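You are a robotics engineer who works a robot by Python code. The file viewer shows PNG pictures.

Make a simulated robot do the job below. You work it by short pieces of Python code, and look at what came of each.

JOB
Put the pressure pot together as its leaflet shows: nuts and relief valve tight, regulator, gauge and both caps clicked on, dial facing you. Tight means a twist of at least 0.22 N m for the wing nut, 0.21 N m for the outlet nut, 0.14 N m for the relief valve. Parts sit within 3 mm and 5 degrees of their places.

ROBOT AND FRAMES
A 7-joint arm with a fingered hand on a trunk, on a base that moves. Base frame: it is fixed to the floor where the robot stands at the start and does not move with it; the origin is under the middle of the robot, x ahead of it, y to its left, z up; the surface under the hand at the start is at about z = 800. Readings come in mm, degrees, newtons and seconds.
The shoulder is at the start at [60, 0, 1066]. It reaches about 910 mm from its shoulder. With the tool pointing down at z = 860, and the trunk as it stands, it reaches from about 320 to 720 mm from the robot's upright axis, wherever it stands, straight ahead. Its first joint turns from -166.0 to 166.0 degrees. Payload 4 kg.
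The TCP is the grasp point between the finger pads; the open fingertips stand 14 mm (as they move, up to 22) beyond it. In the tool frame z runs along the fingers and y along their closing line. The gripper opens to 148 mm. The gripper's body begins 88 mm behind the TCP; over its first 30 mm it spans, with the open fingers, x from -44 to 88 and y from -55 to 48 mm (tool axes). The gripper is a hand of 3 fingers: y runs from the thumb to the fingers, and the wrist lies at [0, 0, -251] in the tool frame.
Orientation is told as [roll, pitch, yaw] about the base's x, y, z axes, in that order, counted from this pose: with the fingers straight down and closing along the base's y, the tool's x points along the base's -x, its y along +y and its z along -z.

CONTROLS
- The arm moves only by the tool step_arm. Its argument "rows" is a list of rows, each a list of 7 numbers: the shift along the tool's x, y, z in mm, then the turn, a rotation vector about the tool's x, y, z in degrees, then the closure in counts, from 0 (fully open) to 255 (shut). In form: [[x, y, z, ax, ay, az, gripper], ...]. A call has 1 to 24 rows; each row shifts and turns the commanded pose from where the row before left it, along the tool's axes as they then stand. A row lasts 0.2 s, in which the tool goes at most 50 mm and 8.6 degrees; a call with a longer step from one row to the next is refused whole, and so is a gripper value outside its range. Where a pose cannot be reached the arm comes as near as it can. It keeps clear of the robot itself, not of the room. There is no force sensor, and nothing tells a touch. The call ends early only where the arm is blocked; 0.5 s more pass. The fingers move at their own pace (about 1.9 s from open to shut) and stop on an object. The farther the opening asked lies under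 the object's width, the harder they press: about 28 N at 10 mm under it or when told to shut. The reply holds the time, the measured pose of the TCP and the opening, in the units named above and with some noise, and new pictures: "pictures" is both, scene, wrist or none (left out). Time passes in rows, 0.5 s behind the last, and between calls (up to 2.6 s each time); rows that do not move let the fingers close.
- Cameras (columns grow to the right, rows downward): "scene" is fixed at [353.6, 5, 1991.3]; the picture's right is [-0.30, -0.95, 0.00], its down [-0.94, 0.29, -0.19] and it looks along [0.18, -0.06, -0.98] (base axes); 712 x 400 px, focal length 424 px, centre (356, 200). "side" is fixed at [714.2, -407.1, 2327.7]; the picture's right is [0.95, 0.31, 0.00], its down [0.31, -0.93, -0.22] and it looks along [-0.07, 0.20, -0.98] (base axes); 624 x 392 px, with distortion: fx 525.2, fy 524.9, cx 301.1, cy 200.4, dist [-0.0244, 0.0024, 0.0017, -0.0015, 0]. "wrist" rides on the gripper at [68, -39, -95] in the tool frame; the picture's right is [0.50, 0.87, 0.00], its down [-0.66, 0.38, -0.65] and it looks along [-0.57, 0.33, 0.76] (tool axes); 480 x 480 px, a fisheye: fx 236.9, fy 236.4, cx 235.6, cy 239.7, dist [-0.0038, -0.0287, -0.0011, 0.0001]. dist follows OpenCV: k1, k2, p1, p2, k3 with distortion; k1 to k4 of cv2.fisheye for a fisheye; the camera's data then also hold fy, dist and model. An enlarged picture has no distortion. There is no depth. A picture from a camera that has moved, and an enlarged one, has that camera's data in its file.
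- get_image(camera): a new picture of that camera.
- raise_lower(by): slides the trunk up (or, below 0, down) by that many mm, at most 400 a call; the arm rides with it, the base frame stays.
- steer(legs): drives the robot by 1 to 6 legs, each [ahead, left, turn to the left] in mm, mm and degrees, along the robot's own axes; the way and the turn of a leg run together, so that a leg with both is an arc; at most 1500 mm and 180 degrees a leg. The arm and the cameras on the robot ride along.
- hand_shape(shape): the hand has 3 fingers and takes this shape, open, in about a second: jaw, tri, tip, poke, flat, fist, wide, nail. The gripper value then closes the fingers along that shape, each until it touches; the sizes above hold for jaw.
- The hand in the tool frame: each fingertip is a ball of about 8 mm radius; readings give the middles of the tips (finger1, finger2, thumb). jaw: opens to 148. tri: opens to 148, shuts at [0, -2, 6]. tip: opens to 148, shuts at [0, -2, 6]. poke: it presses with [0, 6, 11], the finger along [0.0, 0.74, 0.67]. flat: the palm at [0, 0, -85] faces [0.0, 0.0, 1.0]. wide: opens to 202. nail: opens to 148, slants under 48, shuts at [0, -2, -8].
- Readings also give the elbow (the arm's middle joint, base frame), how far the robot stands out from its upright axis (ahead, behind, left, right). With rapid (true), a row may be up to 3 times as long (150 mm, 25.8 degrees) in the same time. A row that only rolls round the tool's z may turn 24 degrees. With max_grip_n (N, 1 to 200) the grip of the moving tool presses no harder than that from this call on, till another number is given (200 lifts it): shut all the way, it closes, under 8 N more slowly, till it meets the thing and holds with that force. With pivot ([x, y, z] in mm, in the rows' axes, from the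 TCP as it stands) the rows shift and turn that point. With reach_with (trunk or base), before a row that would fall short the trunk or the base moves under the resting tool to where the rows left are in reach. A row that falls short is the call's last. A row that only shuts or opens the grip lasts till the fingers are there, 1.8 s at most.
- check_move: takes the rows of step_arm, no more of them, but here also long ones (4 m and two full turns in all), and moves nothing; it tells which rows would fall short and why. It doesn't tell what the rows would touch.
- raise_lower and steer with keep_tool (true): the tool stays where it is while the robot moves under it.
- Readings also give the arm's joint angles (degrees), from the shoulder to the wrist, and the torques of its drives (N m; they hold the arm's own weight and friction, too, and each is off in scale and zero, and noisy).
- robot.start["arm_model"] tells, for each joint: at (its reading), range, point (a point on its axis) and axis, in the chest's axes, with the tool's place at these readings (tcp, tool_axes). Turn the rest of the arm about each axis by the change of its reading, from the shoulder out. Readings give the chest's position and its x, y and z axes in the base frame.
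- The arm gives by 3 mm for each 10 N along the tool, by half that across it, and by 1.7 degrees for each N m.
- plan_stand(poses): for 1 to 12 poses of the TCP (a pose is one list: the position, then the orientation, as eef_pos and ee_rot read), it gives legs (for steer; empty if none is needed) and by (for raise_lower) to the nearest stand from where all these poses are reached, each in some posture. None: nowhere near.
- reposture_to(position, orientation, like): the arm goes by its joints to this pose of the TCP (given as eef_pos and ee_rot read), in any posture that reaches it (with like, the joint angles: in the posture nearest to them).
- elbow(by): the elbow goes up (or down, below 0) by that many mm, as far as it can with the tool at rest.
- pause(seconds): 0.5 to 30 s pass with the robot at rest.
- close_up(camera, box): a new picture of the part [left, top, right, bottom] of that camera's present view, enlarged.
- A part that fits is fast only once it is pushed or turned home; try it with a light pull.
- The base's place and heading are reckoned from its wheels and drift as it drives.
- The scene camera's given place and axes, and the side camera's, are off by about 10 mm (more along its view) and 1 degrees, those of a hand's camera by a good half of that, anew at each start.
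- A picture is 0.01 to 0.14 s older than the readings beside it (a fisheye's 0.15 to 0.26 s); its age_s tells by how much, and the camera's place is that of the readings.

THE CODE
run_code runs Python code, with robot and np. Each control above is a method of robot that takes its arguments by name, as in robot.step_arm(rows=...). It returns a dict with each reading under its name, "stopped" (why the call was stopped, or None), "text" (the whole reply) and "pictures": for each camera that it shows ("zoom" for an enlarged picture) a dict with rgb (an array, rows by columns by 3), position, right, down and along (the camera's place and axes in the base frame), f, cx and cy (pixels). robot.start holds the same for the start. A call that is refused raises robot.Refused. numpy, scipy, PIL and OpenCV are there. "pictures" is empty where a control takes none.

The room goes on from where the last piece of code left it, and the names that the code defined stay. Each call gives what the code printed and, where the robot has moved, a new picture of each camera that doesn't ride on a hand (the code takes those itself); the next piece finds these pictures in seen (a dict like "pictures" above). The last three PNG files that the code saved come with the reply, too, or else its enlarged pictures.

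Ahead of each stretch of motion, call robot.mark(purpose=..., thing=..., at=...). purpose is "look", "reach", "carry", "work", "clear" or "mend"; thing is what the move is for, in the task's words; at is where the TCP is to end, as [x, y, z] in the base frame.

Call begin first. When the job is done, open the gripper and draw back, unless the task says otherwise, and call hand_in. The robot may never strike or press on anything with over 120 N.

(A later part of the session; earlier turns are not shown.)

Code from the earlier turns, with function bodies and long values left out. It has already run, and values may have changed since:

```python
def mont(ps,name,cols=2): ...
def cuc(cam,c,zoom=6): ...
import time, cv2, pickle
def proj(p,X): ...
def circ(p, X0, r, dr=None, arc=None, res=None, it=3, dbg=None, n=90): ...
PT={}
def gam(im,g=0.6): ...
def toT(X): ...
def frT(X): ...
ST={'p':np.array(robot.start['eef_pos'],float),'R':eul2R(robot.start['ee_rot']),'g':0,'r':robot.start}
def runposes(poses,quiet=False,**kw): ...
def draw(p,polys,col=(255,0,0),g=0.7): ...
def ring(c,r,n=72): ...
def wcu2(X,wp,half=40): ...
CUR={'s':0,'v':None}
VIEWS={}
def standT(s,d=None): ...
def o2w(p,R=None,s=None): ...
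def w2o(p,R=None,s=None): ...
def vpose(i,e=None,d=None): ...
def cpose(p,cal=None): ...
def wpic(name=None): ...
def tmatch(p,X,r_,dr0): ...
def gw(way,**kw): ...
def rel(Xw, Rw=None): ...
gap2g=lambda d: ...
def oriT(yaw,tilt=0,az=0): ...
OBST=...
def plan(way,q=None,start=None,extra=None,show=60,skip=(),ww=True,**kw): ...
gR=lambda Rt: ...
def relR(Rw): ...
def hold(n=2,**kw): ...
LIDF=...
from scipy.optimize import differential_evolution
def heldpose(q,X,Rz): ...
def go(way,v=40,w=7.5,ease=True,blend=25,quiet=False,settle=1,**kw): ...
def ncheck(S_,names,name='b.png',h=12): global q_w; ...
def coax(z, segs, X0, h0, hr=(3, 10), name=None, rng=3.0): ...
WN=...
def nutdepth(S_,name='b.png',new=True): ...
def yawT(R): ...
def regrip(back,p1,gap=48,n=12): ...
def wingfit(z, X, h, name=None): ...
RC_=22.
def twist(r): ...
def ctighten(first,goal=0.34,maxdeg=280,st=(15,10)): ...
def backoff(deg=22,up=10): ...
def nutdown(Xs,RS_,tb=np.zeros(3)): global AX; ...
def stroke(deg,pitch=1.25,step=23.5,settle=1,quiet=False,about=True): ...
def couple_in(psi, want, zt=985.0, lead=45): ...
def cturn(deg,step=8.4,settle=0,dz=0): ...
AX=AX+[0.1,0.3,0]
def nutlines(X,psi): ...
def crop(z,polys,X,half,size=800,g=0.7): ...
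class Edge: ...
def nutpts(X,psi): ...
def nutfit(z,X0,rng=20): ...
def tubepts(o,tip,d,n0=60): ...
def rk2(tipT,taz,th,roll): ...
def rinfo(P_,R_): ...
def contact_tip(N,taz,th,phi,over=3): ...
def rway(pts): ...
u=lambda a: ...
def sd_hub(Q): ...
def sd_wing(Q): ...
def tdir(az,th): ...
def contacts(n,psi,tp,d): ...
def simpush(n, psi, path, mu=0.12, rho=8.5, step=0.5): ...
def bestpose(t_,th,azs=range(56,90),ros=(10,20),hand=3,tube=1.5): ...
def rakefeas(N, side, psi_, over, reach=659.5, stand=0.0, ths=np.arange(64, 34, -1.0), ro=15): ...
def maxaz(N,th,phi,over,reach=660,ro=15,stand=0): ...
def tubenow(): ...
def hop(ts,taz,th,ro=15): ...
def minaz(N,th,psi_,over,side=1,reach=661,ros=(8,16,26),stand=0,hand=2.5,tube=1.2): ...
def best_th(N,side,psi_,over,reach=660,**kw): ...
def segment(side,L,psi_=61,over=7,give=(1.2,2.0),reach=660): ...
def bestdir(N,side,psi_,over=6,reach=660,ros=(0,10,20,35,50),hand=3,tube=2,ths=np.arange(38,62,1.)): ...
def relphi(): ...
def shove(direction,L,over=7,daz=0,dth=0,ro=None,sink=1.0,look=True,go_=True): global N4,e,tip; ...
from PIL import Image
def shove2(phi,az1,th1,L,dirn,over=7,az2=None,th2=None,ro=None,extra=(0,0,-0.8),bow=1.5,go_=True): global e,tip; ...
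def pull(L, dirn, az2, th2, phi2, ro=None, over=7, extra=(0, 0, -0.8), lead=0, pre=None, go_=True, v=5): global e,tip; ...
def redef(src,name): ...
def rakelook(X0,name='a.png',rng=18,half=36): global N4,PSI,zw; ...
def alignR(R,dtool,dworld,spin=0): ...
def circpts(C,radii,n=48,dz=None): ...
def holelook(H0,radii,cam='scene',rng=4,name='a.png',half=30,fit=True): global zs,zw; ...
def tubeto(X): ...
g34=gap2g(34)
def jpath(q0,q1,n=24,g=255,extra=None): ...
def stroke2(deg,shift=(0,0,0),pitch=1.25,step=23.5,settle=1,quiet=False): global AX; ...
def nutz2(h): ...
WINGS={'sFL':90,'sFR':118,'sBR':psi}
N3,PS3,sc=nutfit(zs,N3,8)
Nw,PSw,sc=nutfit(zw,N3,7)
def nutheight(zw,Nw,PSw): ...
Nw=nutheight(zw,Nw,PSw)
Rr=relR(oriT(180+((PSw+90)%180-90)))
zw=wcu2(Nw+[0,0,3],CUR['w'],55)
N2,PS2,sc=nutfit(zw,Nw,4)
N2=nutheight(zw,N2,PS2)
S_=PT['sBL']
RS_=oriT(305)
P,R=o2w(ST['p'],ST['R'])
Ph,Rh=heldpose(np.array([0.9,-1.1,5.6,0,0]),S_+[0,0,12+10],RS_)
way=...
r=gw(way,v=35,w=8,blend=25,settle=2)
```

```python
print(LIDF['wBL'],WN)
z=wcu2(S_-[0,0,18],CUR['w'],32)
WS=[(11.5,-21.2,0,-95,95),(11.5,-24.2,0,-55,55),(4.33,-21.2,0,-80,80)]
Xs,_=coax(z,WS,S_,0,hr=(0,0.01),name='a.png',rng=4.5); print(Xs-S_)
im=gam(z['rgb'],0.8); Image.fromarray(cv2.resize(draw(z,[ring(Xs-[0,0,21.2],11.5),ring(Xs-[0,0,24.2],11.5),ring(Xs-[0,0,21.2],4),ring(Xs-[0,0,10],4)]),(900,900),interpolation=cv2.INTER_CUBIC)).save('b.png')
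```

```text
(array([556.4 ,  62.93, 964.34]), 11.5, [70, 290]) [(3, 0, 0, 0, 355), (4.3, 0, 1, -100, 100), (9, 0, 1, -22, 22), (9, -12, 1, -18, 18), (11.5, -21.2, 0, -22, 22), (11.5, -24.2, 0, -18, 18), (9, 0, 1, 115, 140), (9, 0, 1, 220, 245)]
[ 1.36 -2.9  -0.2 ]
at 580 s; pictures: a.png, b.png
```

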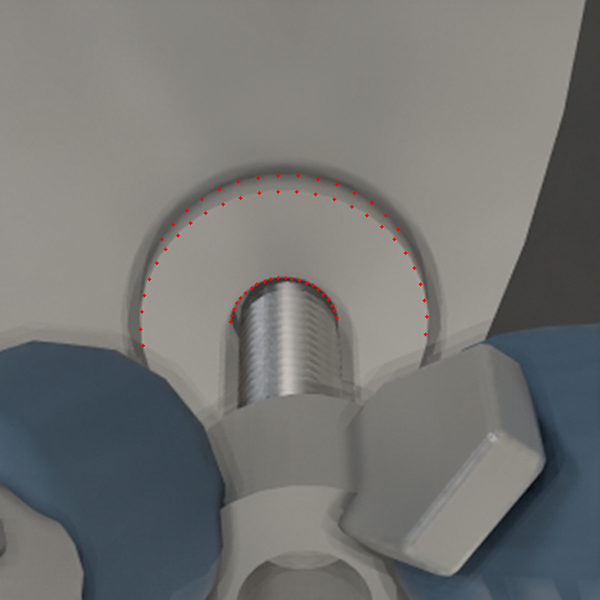

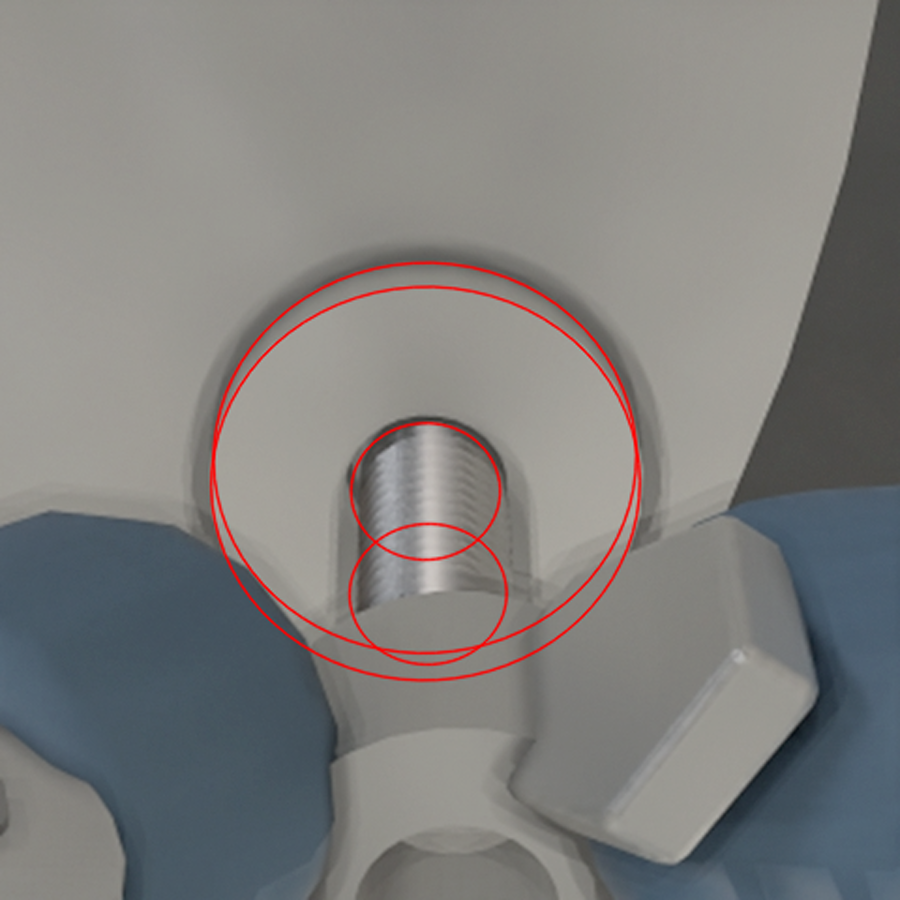

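```python
Xs2=Xs+0.3*frT(u(65))
ok=nutdown(Xs2,RS_,np.array([0.46,-0.24,0])); print(ok,AX,twist(ST['r']))
X,h=nutdepth(S_); print(w2o(X)-[0.5,0,0])
```

```text
t 581.9 pos [550.6, 67.6, 997.6] rot [-0.4, -0.3, -70.7] err [-0.49 -0.17 -0.65] [ 0.28  0.27 -0.14] gap 13.4 q [89.5, 68.8, 90.3, 110.3, 110.0, -83.6, -151.0] tau [0.67, -11.29, 8.26, -2.62, -0.07, -0.01, -0.01] chest [74.1, 81.1, 1153.4]  
t 583.2 pos [550.3, 69.4, 986.1] rot [-0.3, -0.4, -70.8] err [-1.26  1.86  1.45] [ 0.22  0.14 -0.24] gap 14.3 q [89.3, 70.4, 89.6, 110.9, 108.2, -83.2, -150.4] tau [0.81, -10.49, 5.94, -1.94, -0.17, -0.28, -0.01] chest [73.8, 81.2, 1153.9]  
[[13.6, 8.2, 5.6], [-9.8, 7.2, 5.0], [0.5, -14.6, 5.0]]
True [549.91  68.58 985.13] (np.float64(0.010388942368224725), array([-0.21, -1.26]))
stud in view [ 1.39 -0.37 -0.69] stands out 4.16 gap to washer 5.04
[549.18  70.04 984.85]
at 583 s; pictures: scene, side, b.png
```

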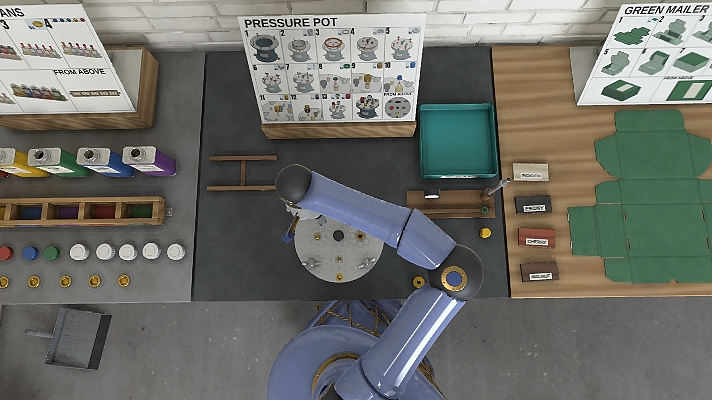

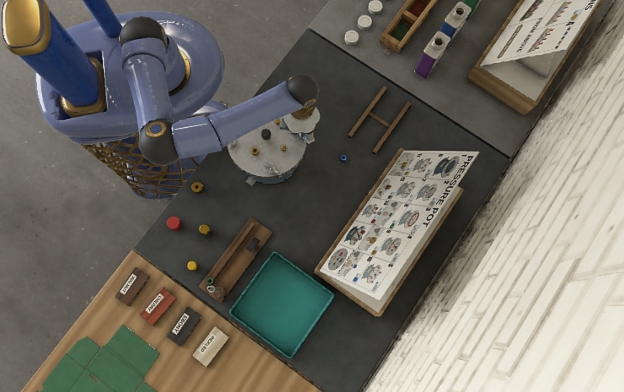

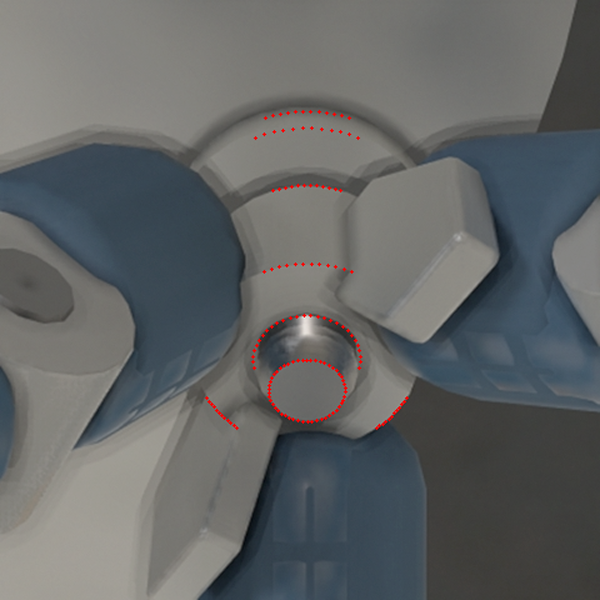

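```python
robot.mark(purpose="work",thing="wing nut (back left)",at=[float(x) for x in ST['p']])
r=stroke2(340,shift=np.array([0,0.3,0]),settle=2); print(twist(r),r['fingertips'])
X,hh=nutdepth(S_); print(w2o(X)-[0.5,0,0],AX)
assert hh>4.8
regrip(300,[AX[0],AX[1],nutz2(hh)+0.3],n=7); r=stroke(300,settle=2); print(twist(r))
X,hh=nutdepth(S_); print(w2o(X)-[0.5,0,0],AX)
```

```text
t 587.3 pos [549.1, 69.5, 983.7] rot [-0.2, -0.4, -50.8] err [-2.71  1.04  0.23] [ 0.22  0.13 -0.24] gap 14.1 q [65.3, 30.3, 39.4, 111.2, 153.7, -47.5, 157.7] tau [1.63, -9.5, 0.82, -5.61, -0.9, 0.23, 0.01] chest [73.6, 81.5, 1152.9]  
(np.float64(0.03474757328147673), array([ 2.29, -4.41])) [[12.0, 7.5, 5.4], [-10.8, 7.6, 4.9], [-0.1, -15.2, 5.6]]
stud in view [-0.07 -0.72 -0.87] stands out 5.28 gap to washer 3.92
[547.73  69.68 984.67] [549.91  68.88 985.13]
t 593.1 pos [548.4, 68.9, 985.7] rot [-0.2, 0.0, -110.7] err [-1.51  0.02 -0.52] [ 0.07  0.19 -0.14] gap 15.2 q [89.7, 69.8, 89.1, 111.2, 108.7, -82.1, -110.8] tau [-0.53, -11.26, 8.72, -1.96, 0.48, 0.71, -0.02] chest [73.5, 81.1, 1153.4]  
[[14.6, 7.6, 5.8], [-11.9, 4.8, 8.1], [0.0, -17.8, 6.6]]
t 596.6 pos [553.0, 70.1, 983.4] rot [0.0, 0.2, -50.6] err [ 3.09  1.22 -1.78] [ 0.15  0.13 -0.04] gap 14.5 q [65.6, 30.4, 39.4, 111.2, 154.5, -47.3, 156.8] tau [1.5, -10.41, 1.36, -3.96, -0.26, -1.23, -0.04] chest [74.7, 81.1, 1153.0]  
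(np.float64(-0.021200815276833623), array([-4.28, -2.61]))
stud in view [ 3.   -0.13  0.35] stands out 6.28 gap to washer 2.92
[550.79  70.29 985.88] [549.91  68.88 985.13]
at 597 s; pictures: scene, side, b.png
```

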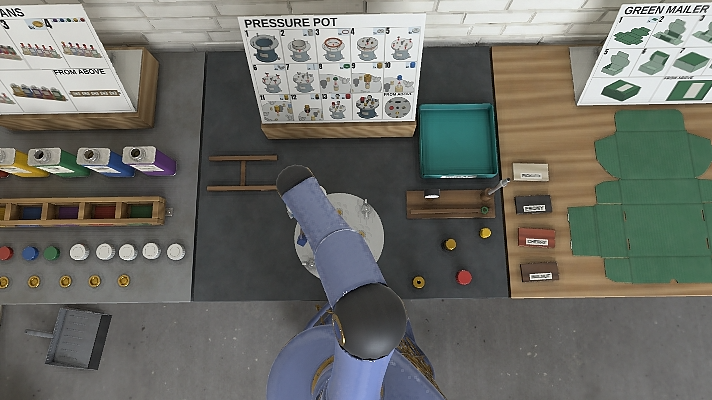

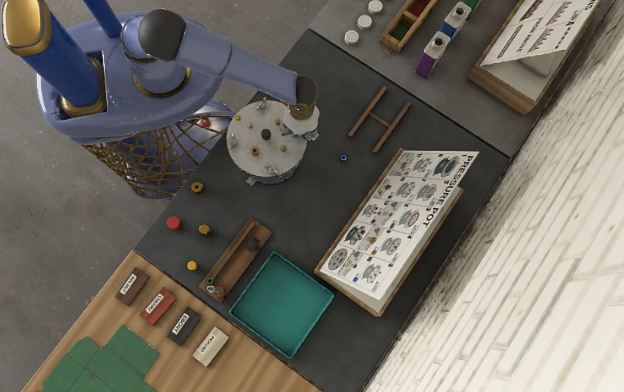

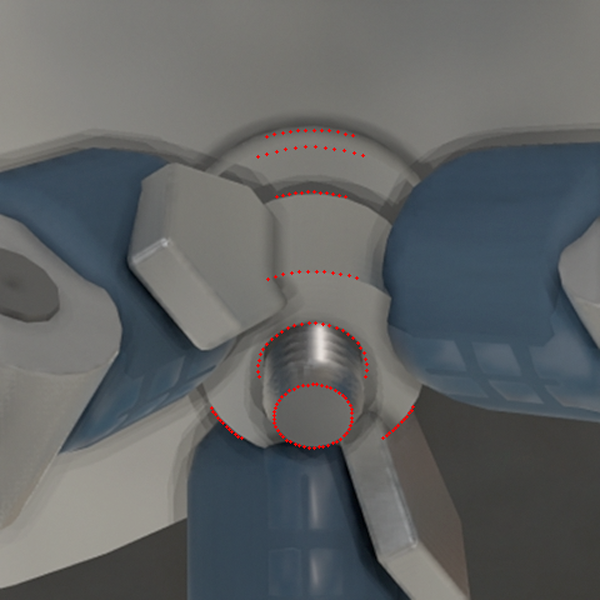

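```python
AX[:2]=[550.0,69.3]
for i in range(2):
    regrip(300,[AX[0],AX[1],nutz2(hh)+0.5],n=7); r=stroke(300,settle=1); print(twist(r)); hh+=1.04
r=runposes([(ST['p'].copy(),ST['R'].copy(),gap2g(48))],quiet=True); r=hold(1)
X,hh=nutdepth(S_); z=wcu2(S_-[0,0,5],CUR['w'],55); psi=wingfit(z,X,hh,'a.png'); print('wings',psi,'yaw',yawT(ST['R']),w2o(X)-[0.5,0,0], 'in cmd frame',rel(X))
```

```text
t 602.7 pos [549.8, 68.5, 983.6] rot [0.0, 0.3, -110.7] err [-0.2  -0.8  -1.82] [ 0.28 -0.11 -0.14] gap 23.7 q [89.8, 69.3, 88.7, 111.5, 109.0, -81.2, -110.9] tau [0.65, -11.28, 8.41, -2.92, 0.0, -0.15, -0.03] chest [74.4, 81.0, 1152.9]  
[[20.9, 12.4, 6.4], [-12.9, 8.8, 6.7], [-0.2, -19.9, 5.8]]
t 606.2 pos [550.2, 70.0, 982.4] rot [0.1, 0.1, -50.9] err [ 0.2   0.7  -1.97] [ 0.14 -0.01 -0.34] gap 21.8 q [66.9, 31.0, 41.2, 111.4, 152.8, -47.7, 158.4] tau [0.7, -10.19, 3.11, -5.58, -0.06, 0.04, -0.02] chest [74.5, 81.5, 1151.5]  
(np.float64(0.00015249759376652396), array([ 0.25, -0.26]))
t 612.6 pos [549.6, 70.6, 982.2] rot [-0.1, 0.0, -110.6] err [-0.4   1.3  -2.18] [ 0.04  0.09 -0.04] gap 19.4 q [89.7, 70.0, 89.0, 111.4, 108.5, -81.9, -110.7] tau [0.53, -11.64, 8.01, -2.57, 0.12, -0.45, 0.0] chest [74.4, 81.3, 1153.2]  
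[[13.0, 7.6, 7.4], [-16.7, 9.2, 6.0], [0.6, -17.8, 5.6]]
t 615.8 pos [549.6, 71.2, 981.5] rot [0.2, 0.2, -51.1] err [-0.4   1.9  -1.83] [ 0.28 -0.03 -0.54] gap 16.3 q [66.8, 31.0, 41.1, 111.7, 153.0, -47.3, 158.6] tau [2.63, -12.05, 0.12, -8.43, -1.65, 0.22, 0.02] chest [73.9, 81.0, 1153.7]  
(np.float64(0.03333254714507676), array([ 3.55, -8.34]))
t 617.6 pos [548.7, 68.5, 980.5] rot [0.2, 0.1, -50.7] err [-1.3  -0.8  -2.83] [ 0.2  -0.09 -0.14] gap 49.7 q [66.9, 31.1, 41.0, 111.5, 152.8, -47.4, 158.2] tau [0.19, -10.49, 2.84, -5.64, 0.04, -0.03, -0.02] chest [74.7, 81.2, 1153.9]  
stud in view [ 1.12 -1.32 -1.38] stands out 8.48 gap to washer 0.72
wings 152.0 yaw -34.04082219499999 [548.92  69.09 984.16] in cmd frame [550.22  69.89 986.99]
at 618 s; pictures: scene, side, b.png, a.png
```

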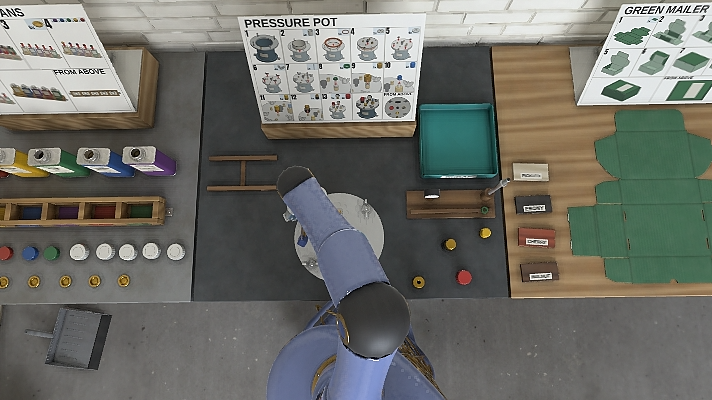

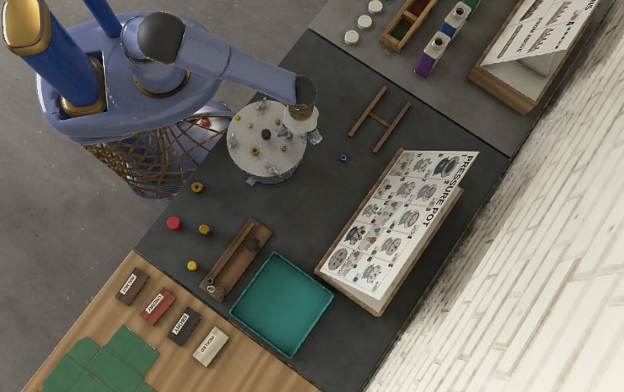

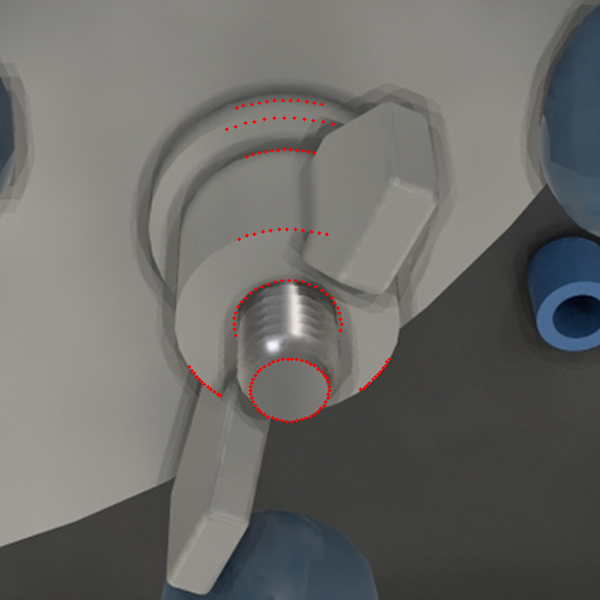

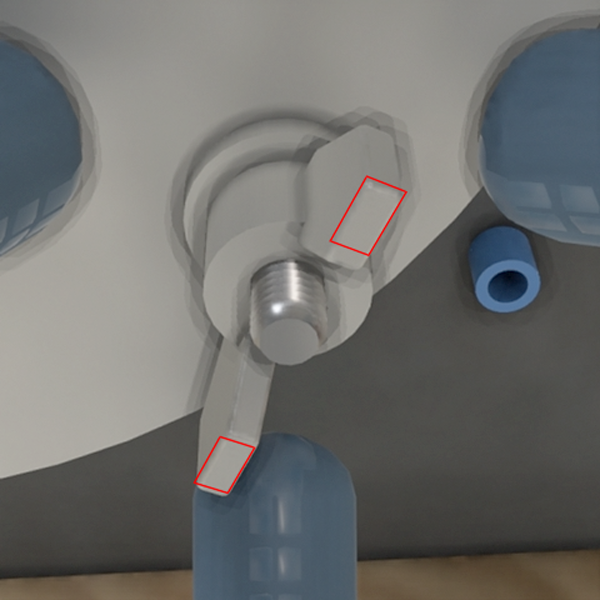

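```python
AX[:2]=[550.1,69.6]
couple_in(psi,355,zt=985.3)
r=cturn(200,step=16,dz=0.6,settle=1); t,F=twist(r); print(t,F,r['joint angles'],r['fingertips'])
tot=ctighten(25,goal=0.36,maxdeg=150)
```

```text
back 351.040822195 pair 1
t 621.9 pos [550.3, 79.8, 982.8] rot [0.1, 0.2, -59.6] err [ 0.29 -0.8  -2.5 ] [ 0.22  0.02 -0.08] gap 31.3 q [88.3, 75.2, 92.9, 111.5, 104.9, -87.1, -158.8] tau [0.1, -11.57, 8.71, -2.02, 0.18, -0.07, 0.01] chest [74.8, 81.2, 1153.5]  
[[15.9, 9.2, 3.6], [-16.3, 9.0, 3.7], [0.3, -21.9, 3.5]]
0.0004899992259457122 [-1.51 -1.68] [88.1, 51.1, 73.8, 111.9, 123.9, -64.1, 28.2] [[18.9, 11.2, 5.9], [-19.5, 11.4, 5.9], [0.2, -21.6, 6.2]]
25 twist 0.054 F [-1.7 -0.2] tau7 0.02 yaw err -0.18 q7 50.5 [[18.9, 11.2, 5.9], [-19.5, 11.4, 5.9], [0.2, -21.6, 6.2]]
40 twist 0.03 F [-2.  -0.1] tau7 0.0 yaw err -0.08 q7 63.7 [[18.9, 11.2, 5.9], [-19.5, 11.4, 5.9], [0.2, -21.6, 6.2]]
55 twist -0.018 F [-1.4  1.8] tau7 -0.06 yaw err -0.38 q7 77.4 [[18.9, 11.2, 5.9], [-19.5, 11.4, 5.9], [0.2, -21.6, 6.2]]
70 twist 0.023 F [-0.3  1.2] tau7 -0.01 yaw err -0.28 q7 90.4 [[18.9, 11.2, 5.9], [-19.2, 12.3, 6.2], [0.2, -21.6, 6.2]]
85 twist 0.066 F [-0.   1.6] tau7 0.03 yaw err -0.18 q7 103.2 [[18.9, 11.2, 5.9], [-17.2, 10.8, 5.1], [0.2, -21.6, 6.2]]
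100 twist 0.082 F [-1.5  1. ] tau7 0.06 yaw err 0.12 q7 116.4 [[18.9, 11.2, 5.9], [-17.8, 11.3, 4.9], [0.3, -23.4, 6.5]]
115 twist 0.129 F [-1.7  1.5] tau7 0.11 yaw err 0.12 q7 129.1 [[18.9, 11.2, 5.9], [-18.0, 11.5, 6.3], [0.3, -23.4, 6.5]]
130 twist 0.262 F [-2.   3.9] tau7 0.24 yaw err 0.22 q7 141.9 [[18.9, 11.2, 5.9], [-17.5, 12.1, 5.4], [0.1, -23.9, 6.6]]
140 twist 0.365 F [-0.5  2.5] tau7 0.34 yaw err 0.62 q7 150.1 [[18.9, 11.2, 5.9], [-17.5, 12.1, 5.4], [0.0, -23.7, 5.9]]
at 634 s; pictures: scene, side
```

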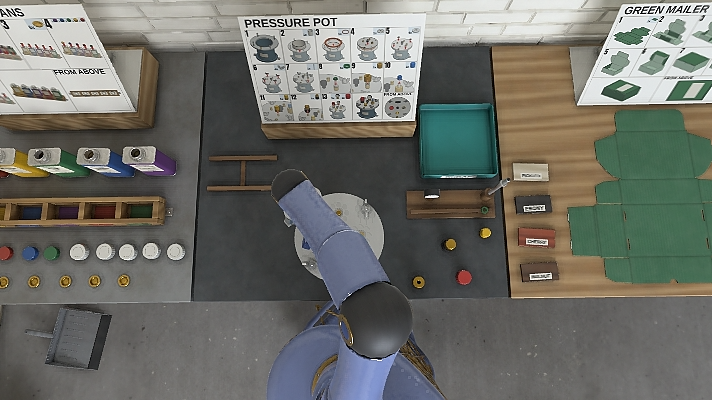

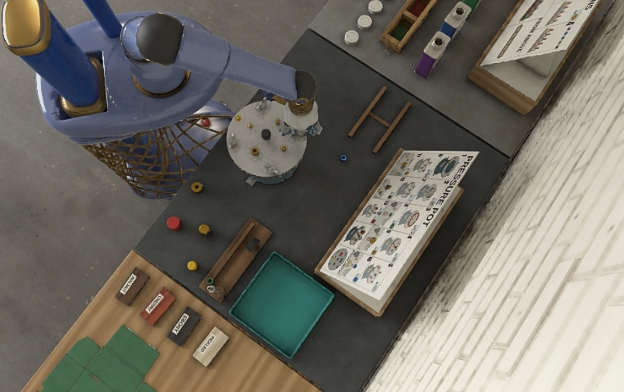

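```python
r=cturn(8,settle=1); print(twist(r),r['joint torques'][6],r['joint angles'],r['fingertips'])
X,hh=nutdepth(S_); z=wcu2(S_-[0,0,5],CUR['w'],60); psi=wingfit(z,X,hh,'a.png'); print('wings',psi,'yaw',yawT(ST['R'])); WINGS['sBL']=psi
zs=cuc('side',proj(dict(seen['side']),PT['K'])[0],6); Image.fromarray(gam(zs['rgb'],0.9)).resize((1248,784),Image.LANCZOS).save('c.png')
```

```text
(np.float64(0.4020589598219489), array([0.28, 3.72])) 0.37 [67.9, 31.3, 44.0, 112.3, 151.0, -47.8, 157.2] [[18.9, 11.2, 5.9], [-17.5, 12.1, 5.4], [0.0, -23.7, 5.9]]
stud in view [ 0.77 -0.05  1.48] stands out 9.26 gap to washer -0.06
wings 17.0 yaw -30.999999999999993
at 635 s; pictures: scene, side, b.png, a.png, c.png
```

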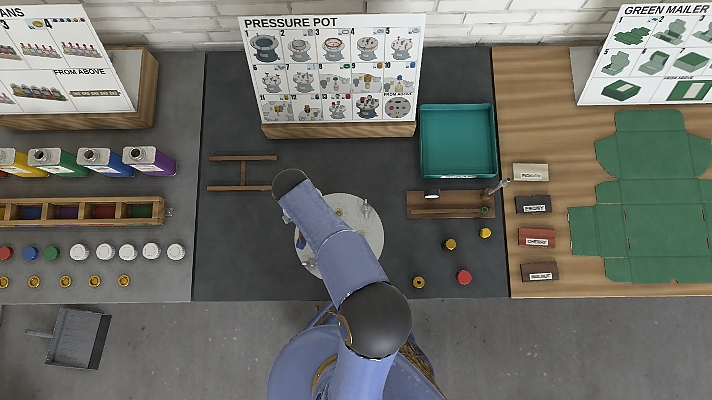

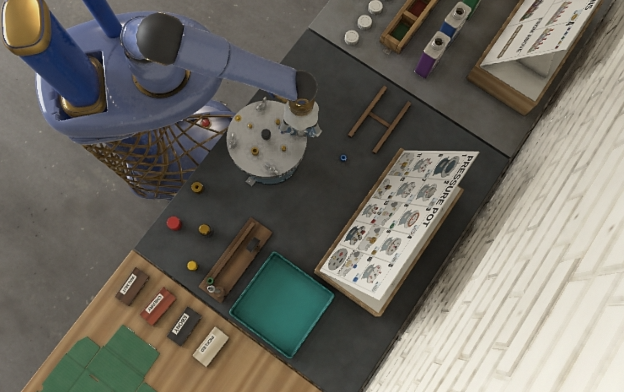

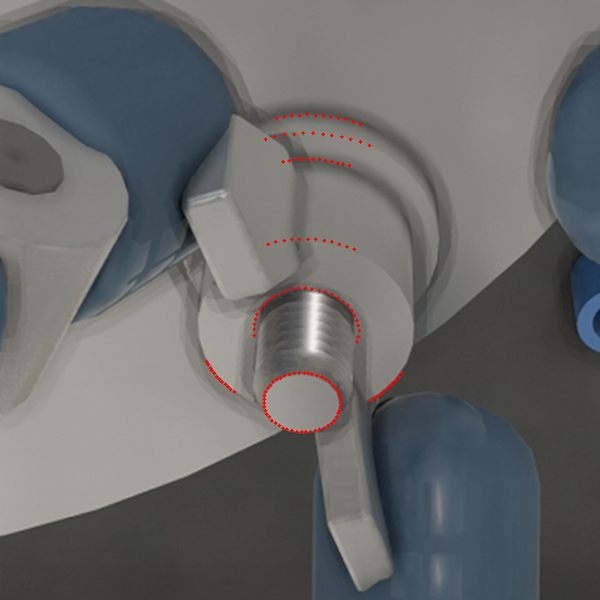

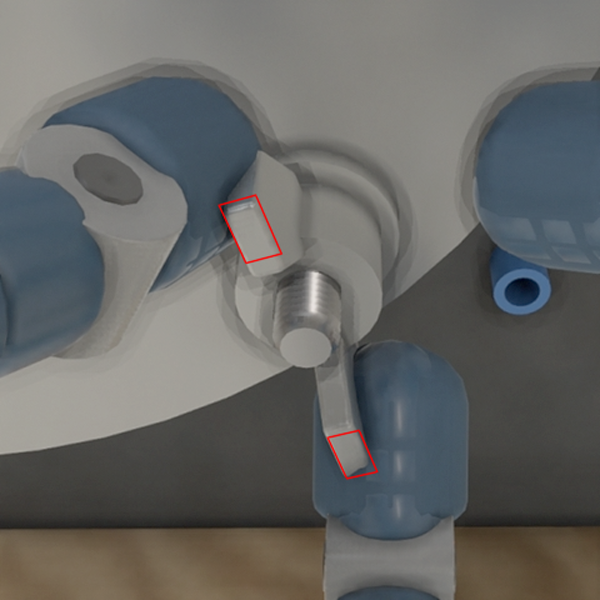

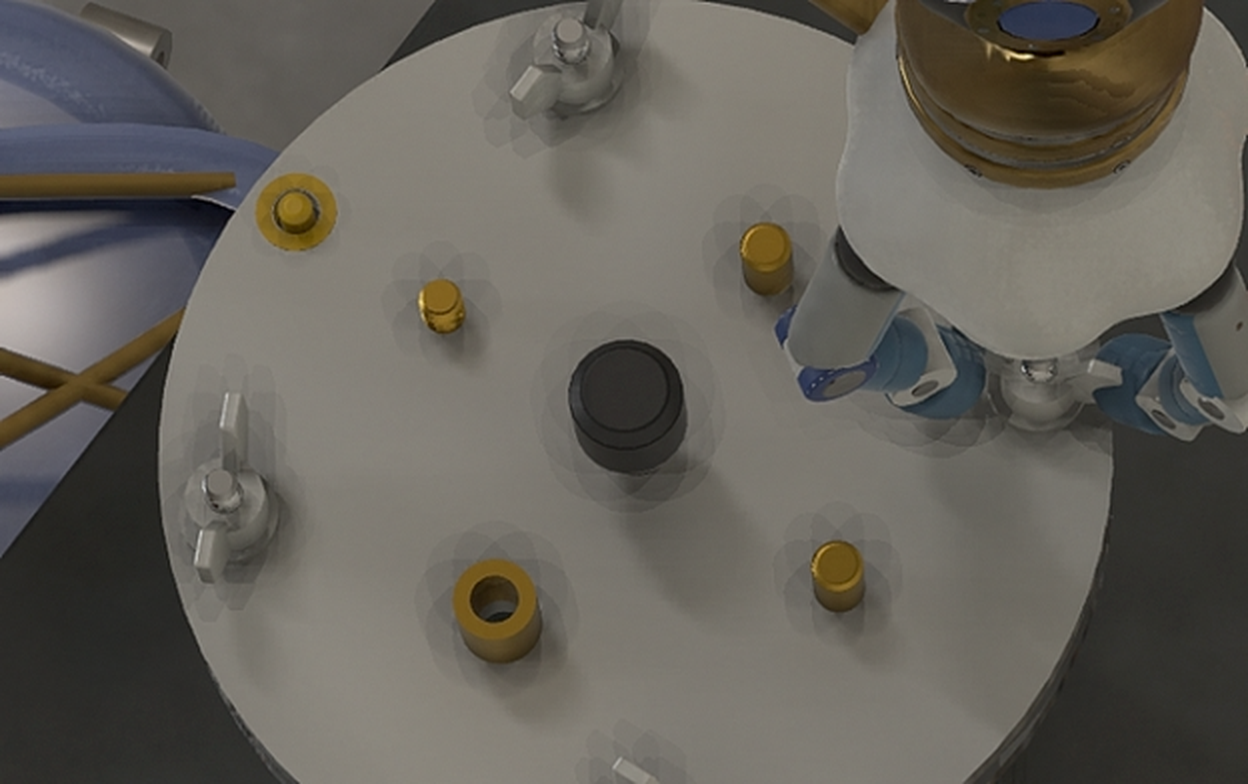

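```python
def couple_pose(X,psi,y,z,lead=45):
    k=[k for k in range(3) if abs((y+120+120*k-psi-lead+90)%180-90)<1][0]; a=y+30+120*k
    return np.array([X[0],X[1],z])+frT(u(a))*RC_/2,oriT(y),gR(RC_)
Pb,Rb=backoff(22,8); y0=yawT(standT(CUR['s'])[0].T@Rb); S_=PT['sFL']; Pc,Rc,gc=couple_pose(S_,90,75,1016)
way=[(Pb,Rb,ST['g'],8),(Pb+[0,0,26],oriT(y0+6),gc,16),(Pc+frT([25,0,8]),oriT(68),gc,25),(Pc,Rc,gc,15)]
ps,Q=plan(way,v=25,w=8.3,blend=12)
robot.mark(purpose="reach",thing="wing nut (front left), to check it",at=[float(x) for x in w2o(S_)])
r=gw(way,v=25,w=8.3,blend=12,settle=2)
wpic(); VIEWS[CUR['v']]['e']=np.array([0.5,0,0,0,0,0.]); z=wcu2(S_-[0,0,10],CUR['w'],42); X,hh=coax(z,WN,S_,5,name='b.png',rng=4); psi=wingfit(z,X,hh,'a.png'); print(X-S_,hh,psi,rel(X))
```

```text
rows 16 q end [109.  11.  83. 138. 164. -42.  47.] qmin [ 67.  11.  44. 112. 152. -52.  47.] qmax [109.  31.  83. 138. 164. -42. 154.] {'pot': (10.8, 'f1tip', 0), 'studs': (5.6, 'thtip', 0)}
t 638.6 pos [410.4, 102.3, 1014.4] rot [0.4, -0.1, 58.3] err [-0.76 -0.75 -1.6 ] [ 0.29  0.29 -0.18] gap 28.6 q [110.3, 27.4, 91.7, 137.8, 143.1, -49.7, 67.7] tau [0.11, -4.85, 3.21, -5.14, -0.04, 0.01, 0.01] chest [74.8, 81.3, 1154.4]  
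[ 1.53  1.   -0.13] 9.06625073786305 91.0 [422.61 110.06 986.99]
at 639 s; pictures: scene, side, b.png, a.png
```

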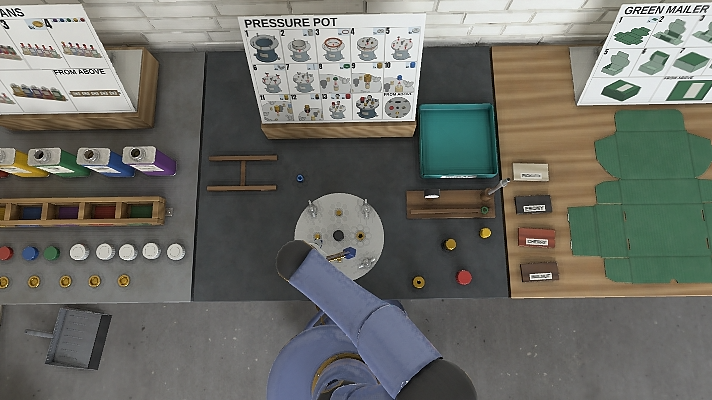

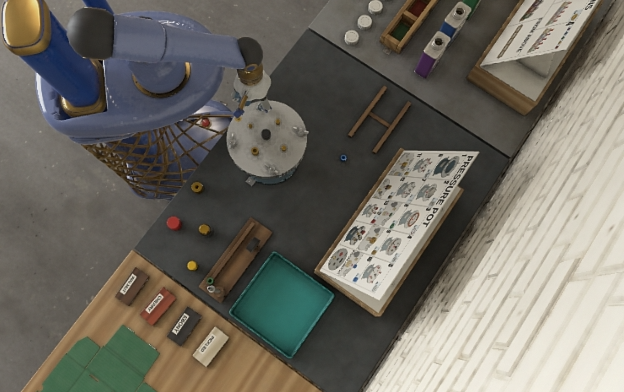

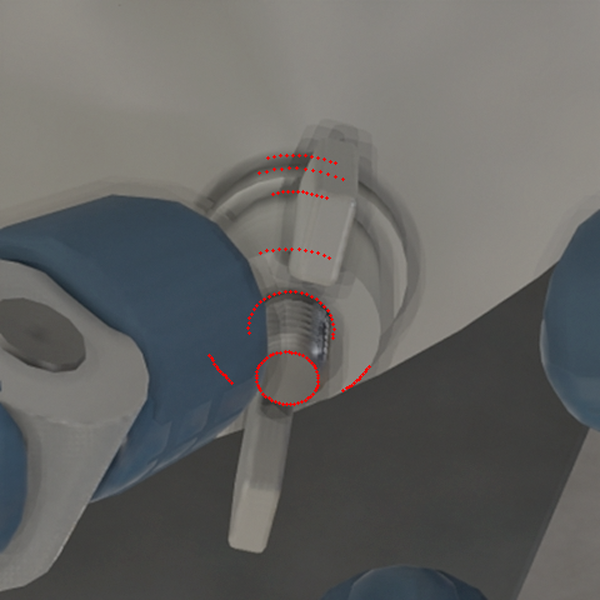

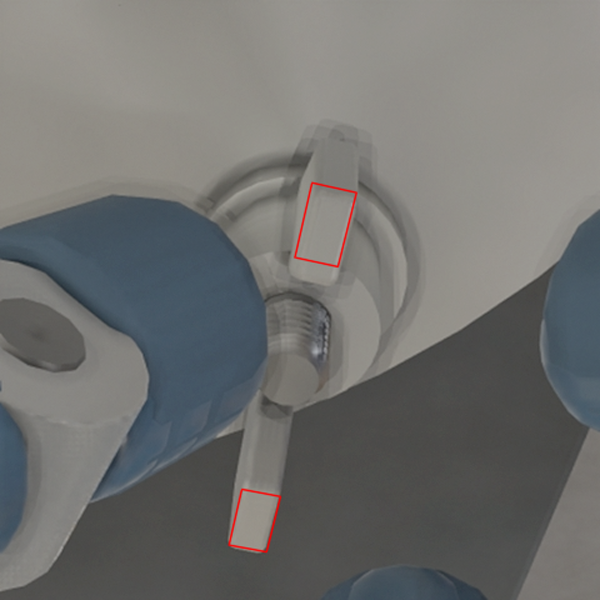

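```python
AX=rel(X); Pc,Rc,gc=couple_pose(X,90,75,X[2]-1.6)
robot.mark(purpose="work",thing="wing nut (front left)",at=[float(x) for x in rel(Pc)])
r=go([(rel(Pc+[0,0,20]),relR(Rc),gc,8),(rel(Pc),relR(Rc),gc,7)],v=8,blend=2,settle=0,max_grip_n=200); print(r['fingertips'])
tot=ctighten(28,goal=0.36,maxdeg=120,st=(12,8))
X2,hh=nutdepth(S_); z=wcu2(S_-[0,0,5],CUR['w'],60); psi2=wingfit(z,X2,hh,'a.png'); print('wings',psi2,'yaw',yawT(ST['R']))
```

```text
t 640.2 pos [412.6, 104.7, 985.5] rot [-0.1, 0.0, 58.4] err [-0.34 -0.12  0.11] [ 0.24  0.2  -0.26] gap 28.6 q [101.3, 27.7, 81.4, 139.7, 138.4, -43.9, 71.7] tau [-0.16, -5.85, 3.11, -4.27, -0.15, 0.06, 0.0] chest [74.7, 81.2, 1154.4]  
[[18.9, 11.2, 5.9], [-19.4, 11.1, 6.5], [-0.1, -22.4, 5.1]]
28 twist 0.095 F [-2.4 -2.3] tau7 0.1 yaw err -0.16 q7 92.5 [[18.9, 11.2, 5.9], [-16.7, 13.7, 5.9], [0.0, -24.4, 6.2]]
40 twist 0.441 F [-9.8 -0.2] tau7 0.45 yaw err 0.84 q7 104.0 [[18.9, 11.2, 5.9], [-13.8, 14.4, 5.5], [-0.4, -25.9, 6.4]]
stud in view [1.32 1.18 1.02] stands out 9.25 gap to washer -0.05
wings 89.0 yaw 35.1801561951102
at 642 s; pictures: scene, side, b.png, a.png
```

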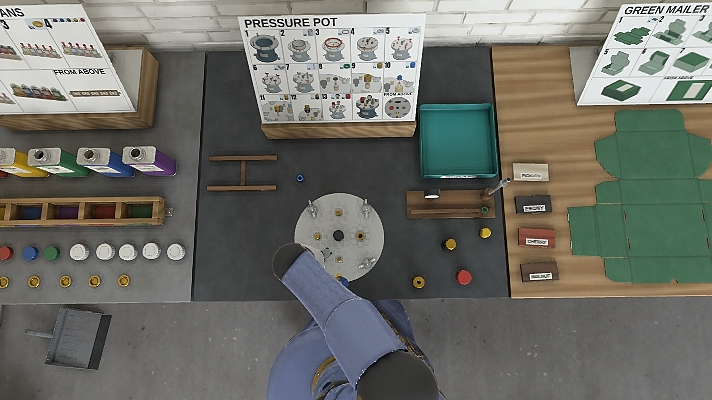

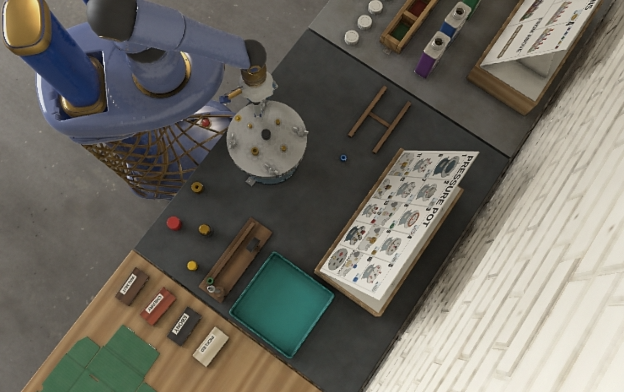

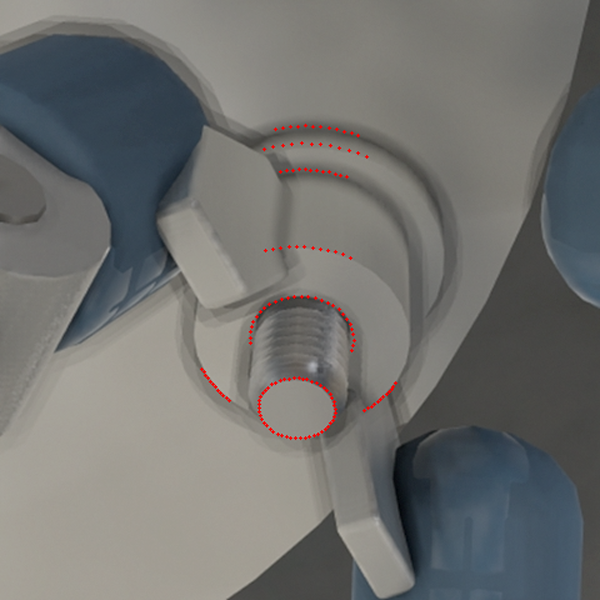

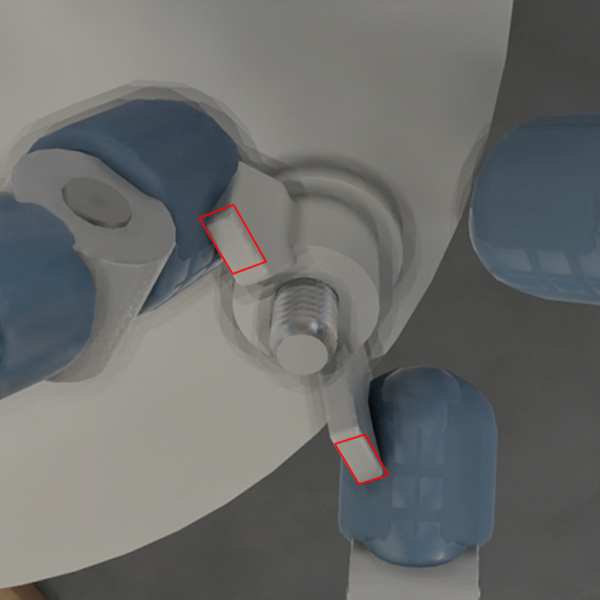

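```python
z1=robot.close_up(camera='scene',box=[243,62,333,124])['pictures']['zoom']; z2=robot.close_up(camera='scene',box=[330,60,425,122])['pictures']['zoom']
Image.fromarray(z1['rgb']).resize((z1['rgb'].shape[1]*2,z1['rgb'].shape[0]*2),Image.LANCZOS).save('a.png'); Image.fromarray(z2['rgb']).resize((z2['rgb'].shape[1]*2,z2['rgb'].shape[0]*2),Image.LANCZOS).save('b.png')
```

```text
at 642 s; pictures: a.png, b.png
```

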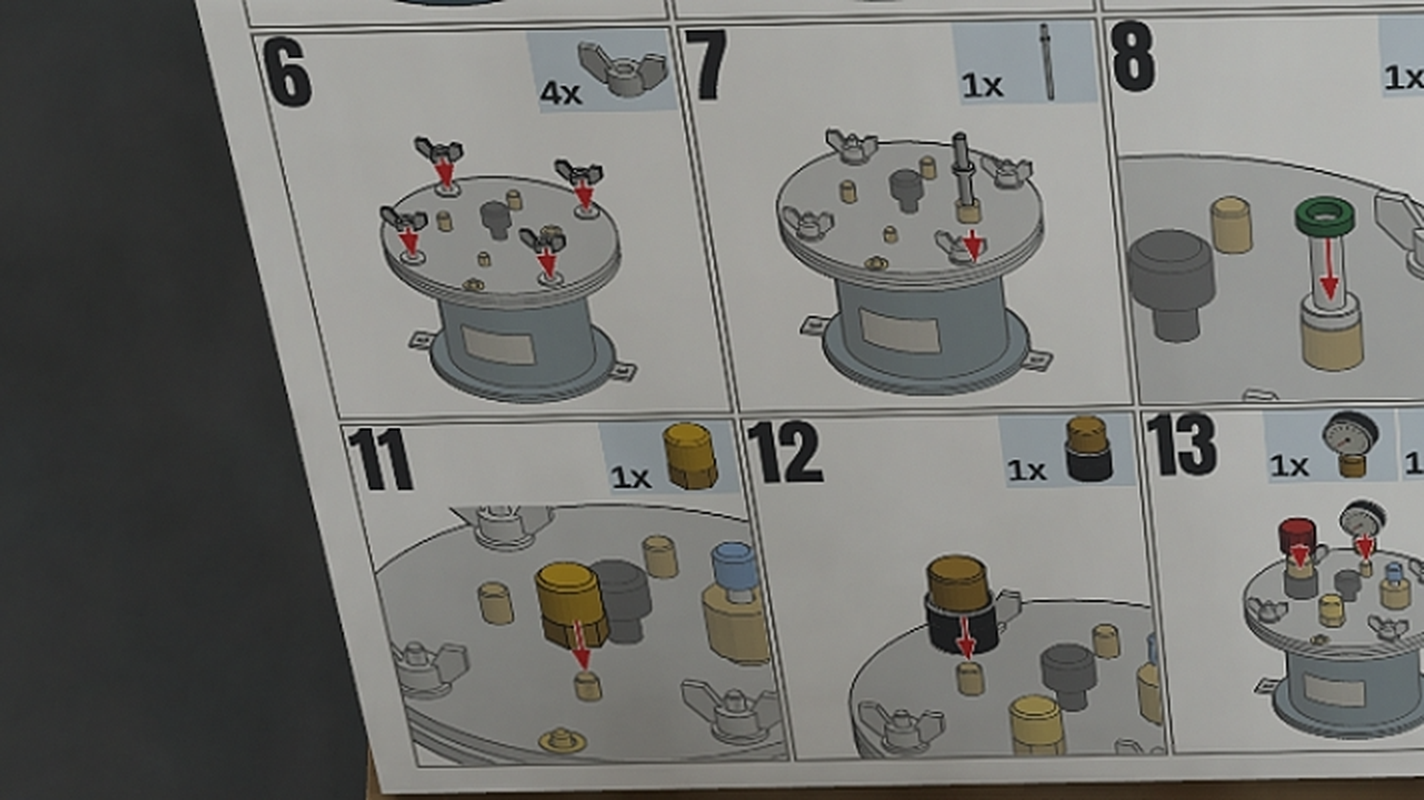

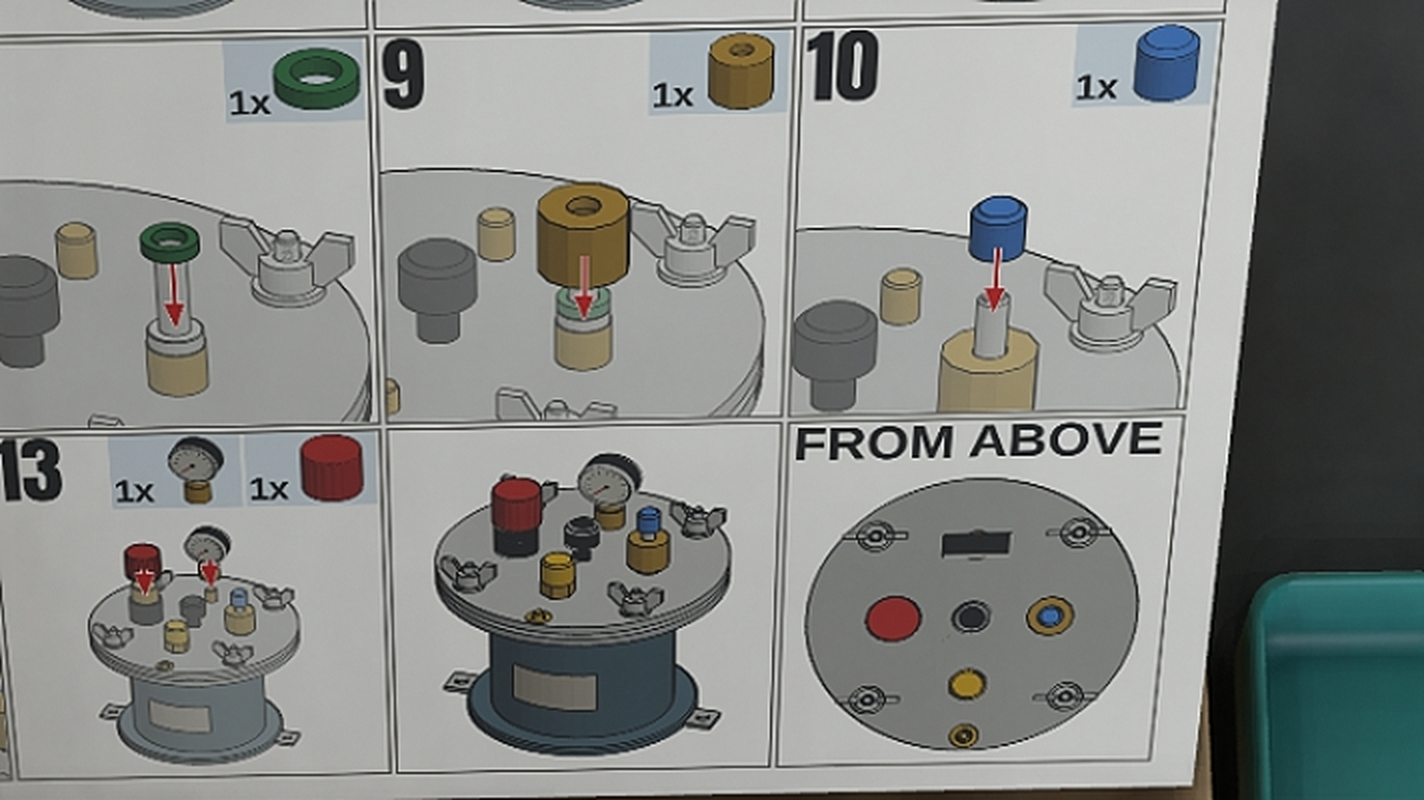

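```python
Pb,Rb=backoff(20,8); y0=yawT(standT(CUR['s'])[0].T@Rb); TT=PT['tube'].copy(); g26=gap2g(28); RT_=oriT(60)
way=[(Pb,Rb,ST['g'],8),(Pb+[0,0,30],oriT(y0+2),g26,16),(frT([410,150,1050]),RT_,g26,35),(TT+frT([-15,40,42]),RT_,g26,45),(TT+[0,0,24],RT_,g26,20)]
ps,Q=plan(way,v=45,w=8,blend=20); print(gw(way+[(TT+[0,0,-7],RT_),(TT+[0,0,48],RT_)],check=True))
robot.mark(purpose="reach",thing="dip tube",at=[float(x) for x in w2o(TT-[0,0,7])])
r=gw(way,v=45,w=8,blend=20,settle=2)
w=wpic(); z1=wcu2(TT,w,40); o,_=cpose(z1); dbg=[]
c_=tmatch(z1,TT,3.0,6); c,rr,ee=circ(z1,c_,3.0,dr=0.5,dbg=dbg); T=o+(c-o)*3/rr; print(toT(c-TT),rr,ee,toT(T-TT))
mont([crop(z1,[ring(T,3),ring(T-[0,0,2],5),ring(T-[0,0,34],7.8),ring(T-[0,0,39],7.8)],TT-[0,0,12],30)],'a.png')
```

```text
rows 19 q end [103.  61.  48.  49. 139. -82.   7.] qmin [ 97.  19.  48.  49. 139. -82.   7.] qmax [124.  61.  93. 140. 154. -40. 100.] {'pot': (11.6, 'f2tip', 0), 'studs': (5.2, 'thtip', 0), 'tube': (14.4, 'f2tip', 18)}
every row is in reach
fingertips at the last pose, as now bent (base frame): [[448.0, -409.0, 1043.0], [469.0, -384.0, 1044.0], [487.0, -423.0, 1042.0]]
t 647.4 pos [469.1, -404.4, 1025.7] rot [0.1, 0.1, 43.1] err [-1.37 -0.78 -1.3 ] [ 0.    0.14 -0.38] gap 28.0 q [106.7, 66.8, 63.9, 49.2, 124.2, -87.4, 11.5] tau [0.17, -16.61, 5.23, -4.24, -0.06, 0.0, -0.05] chest [73.9, 81.5, 1152.1]  
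[0.03 1.34 0.  ] 2.989105116119709 0.0012095684605953586 [ 0.03  1.63 -0.45]
at 647 s; pictures: scene, side, a.png
```

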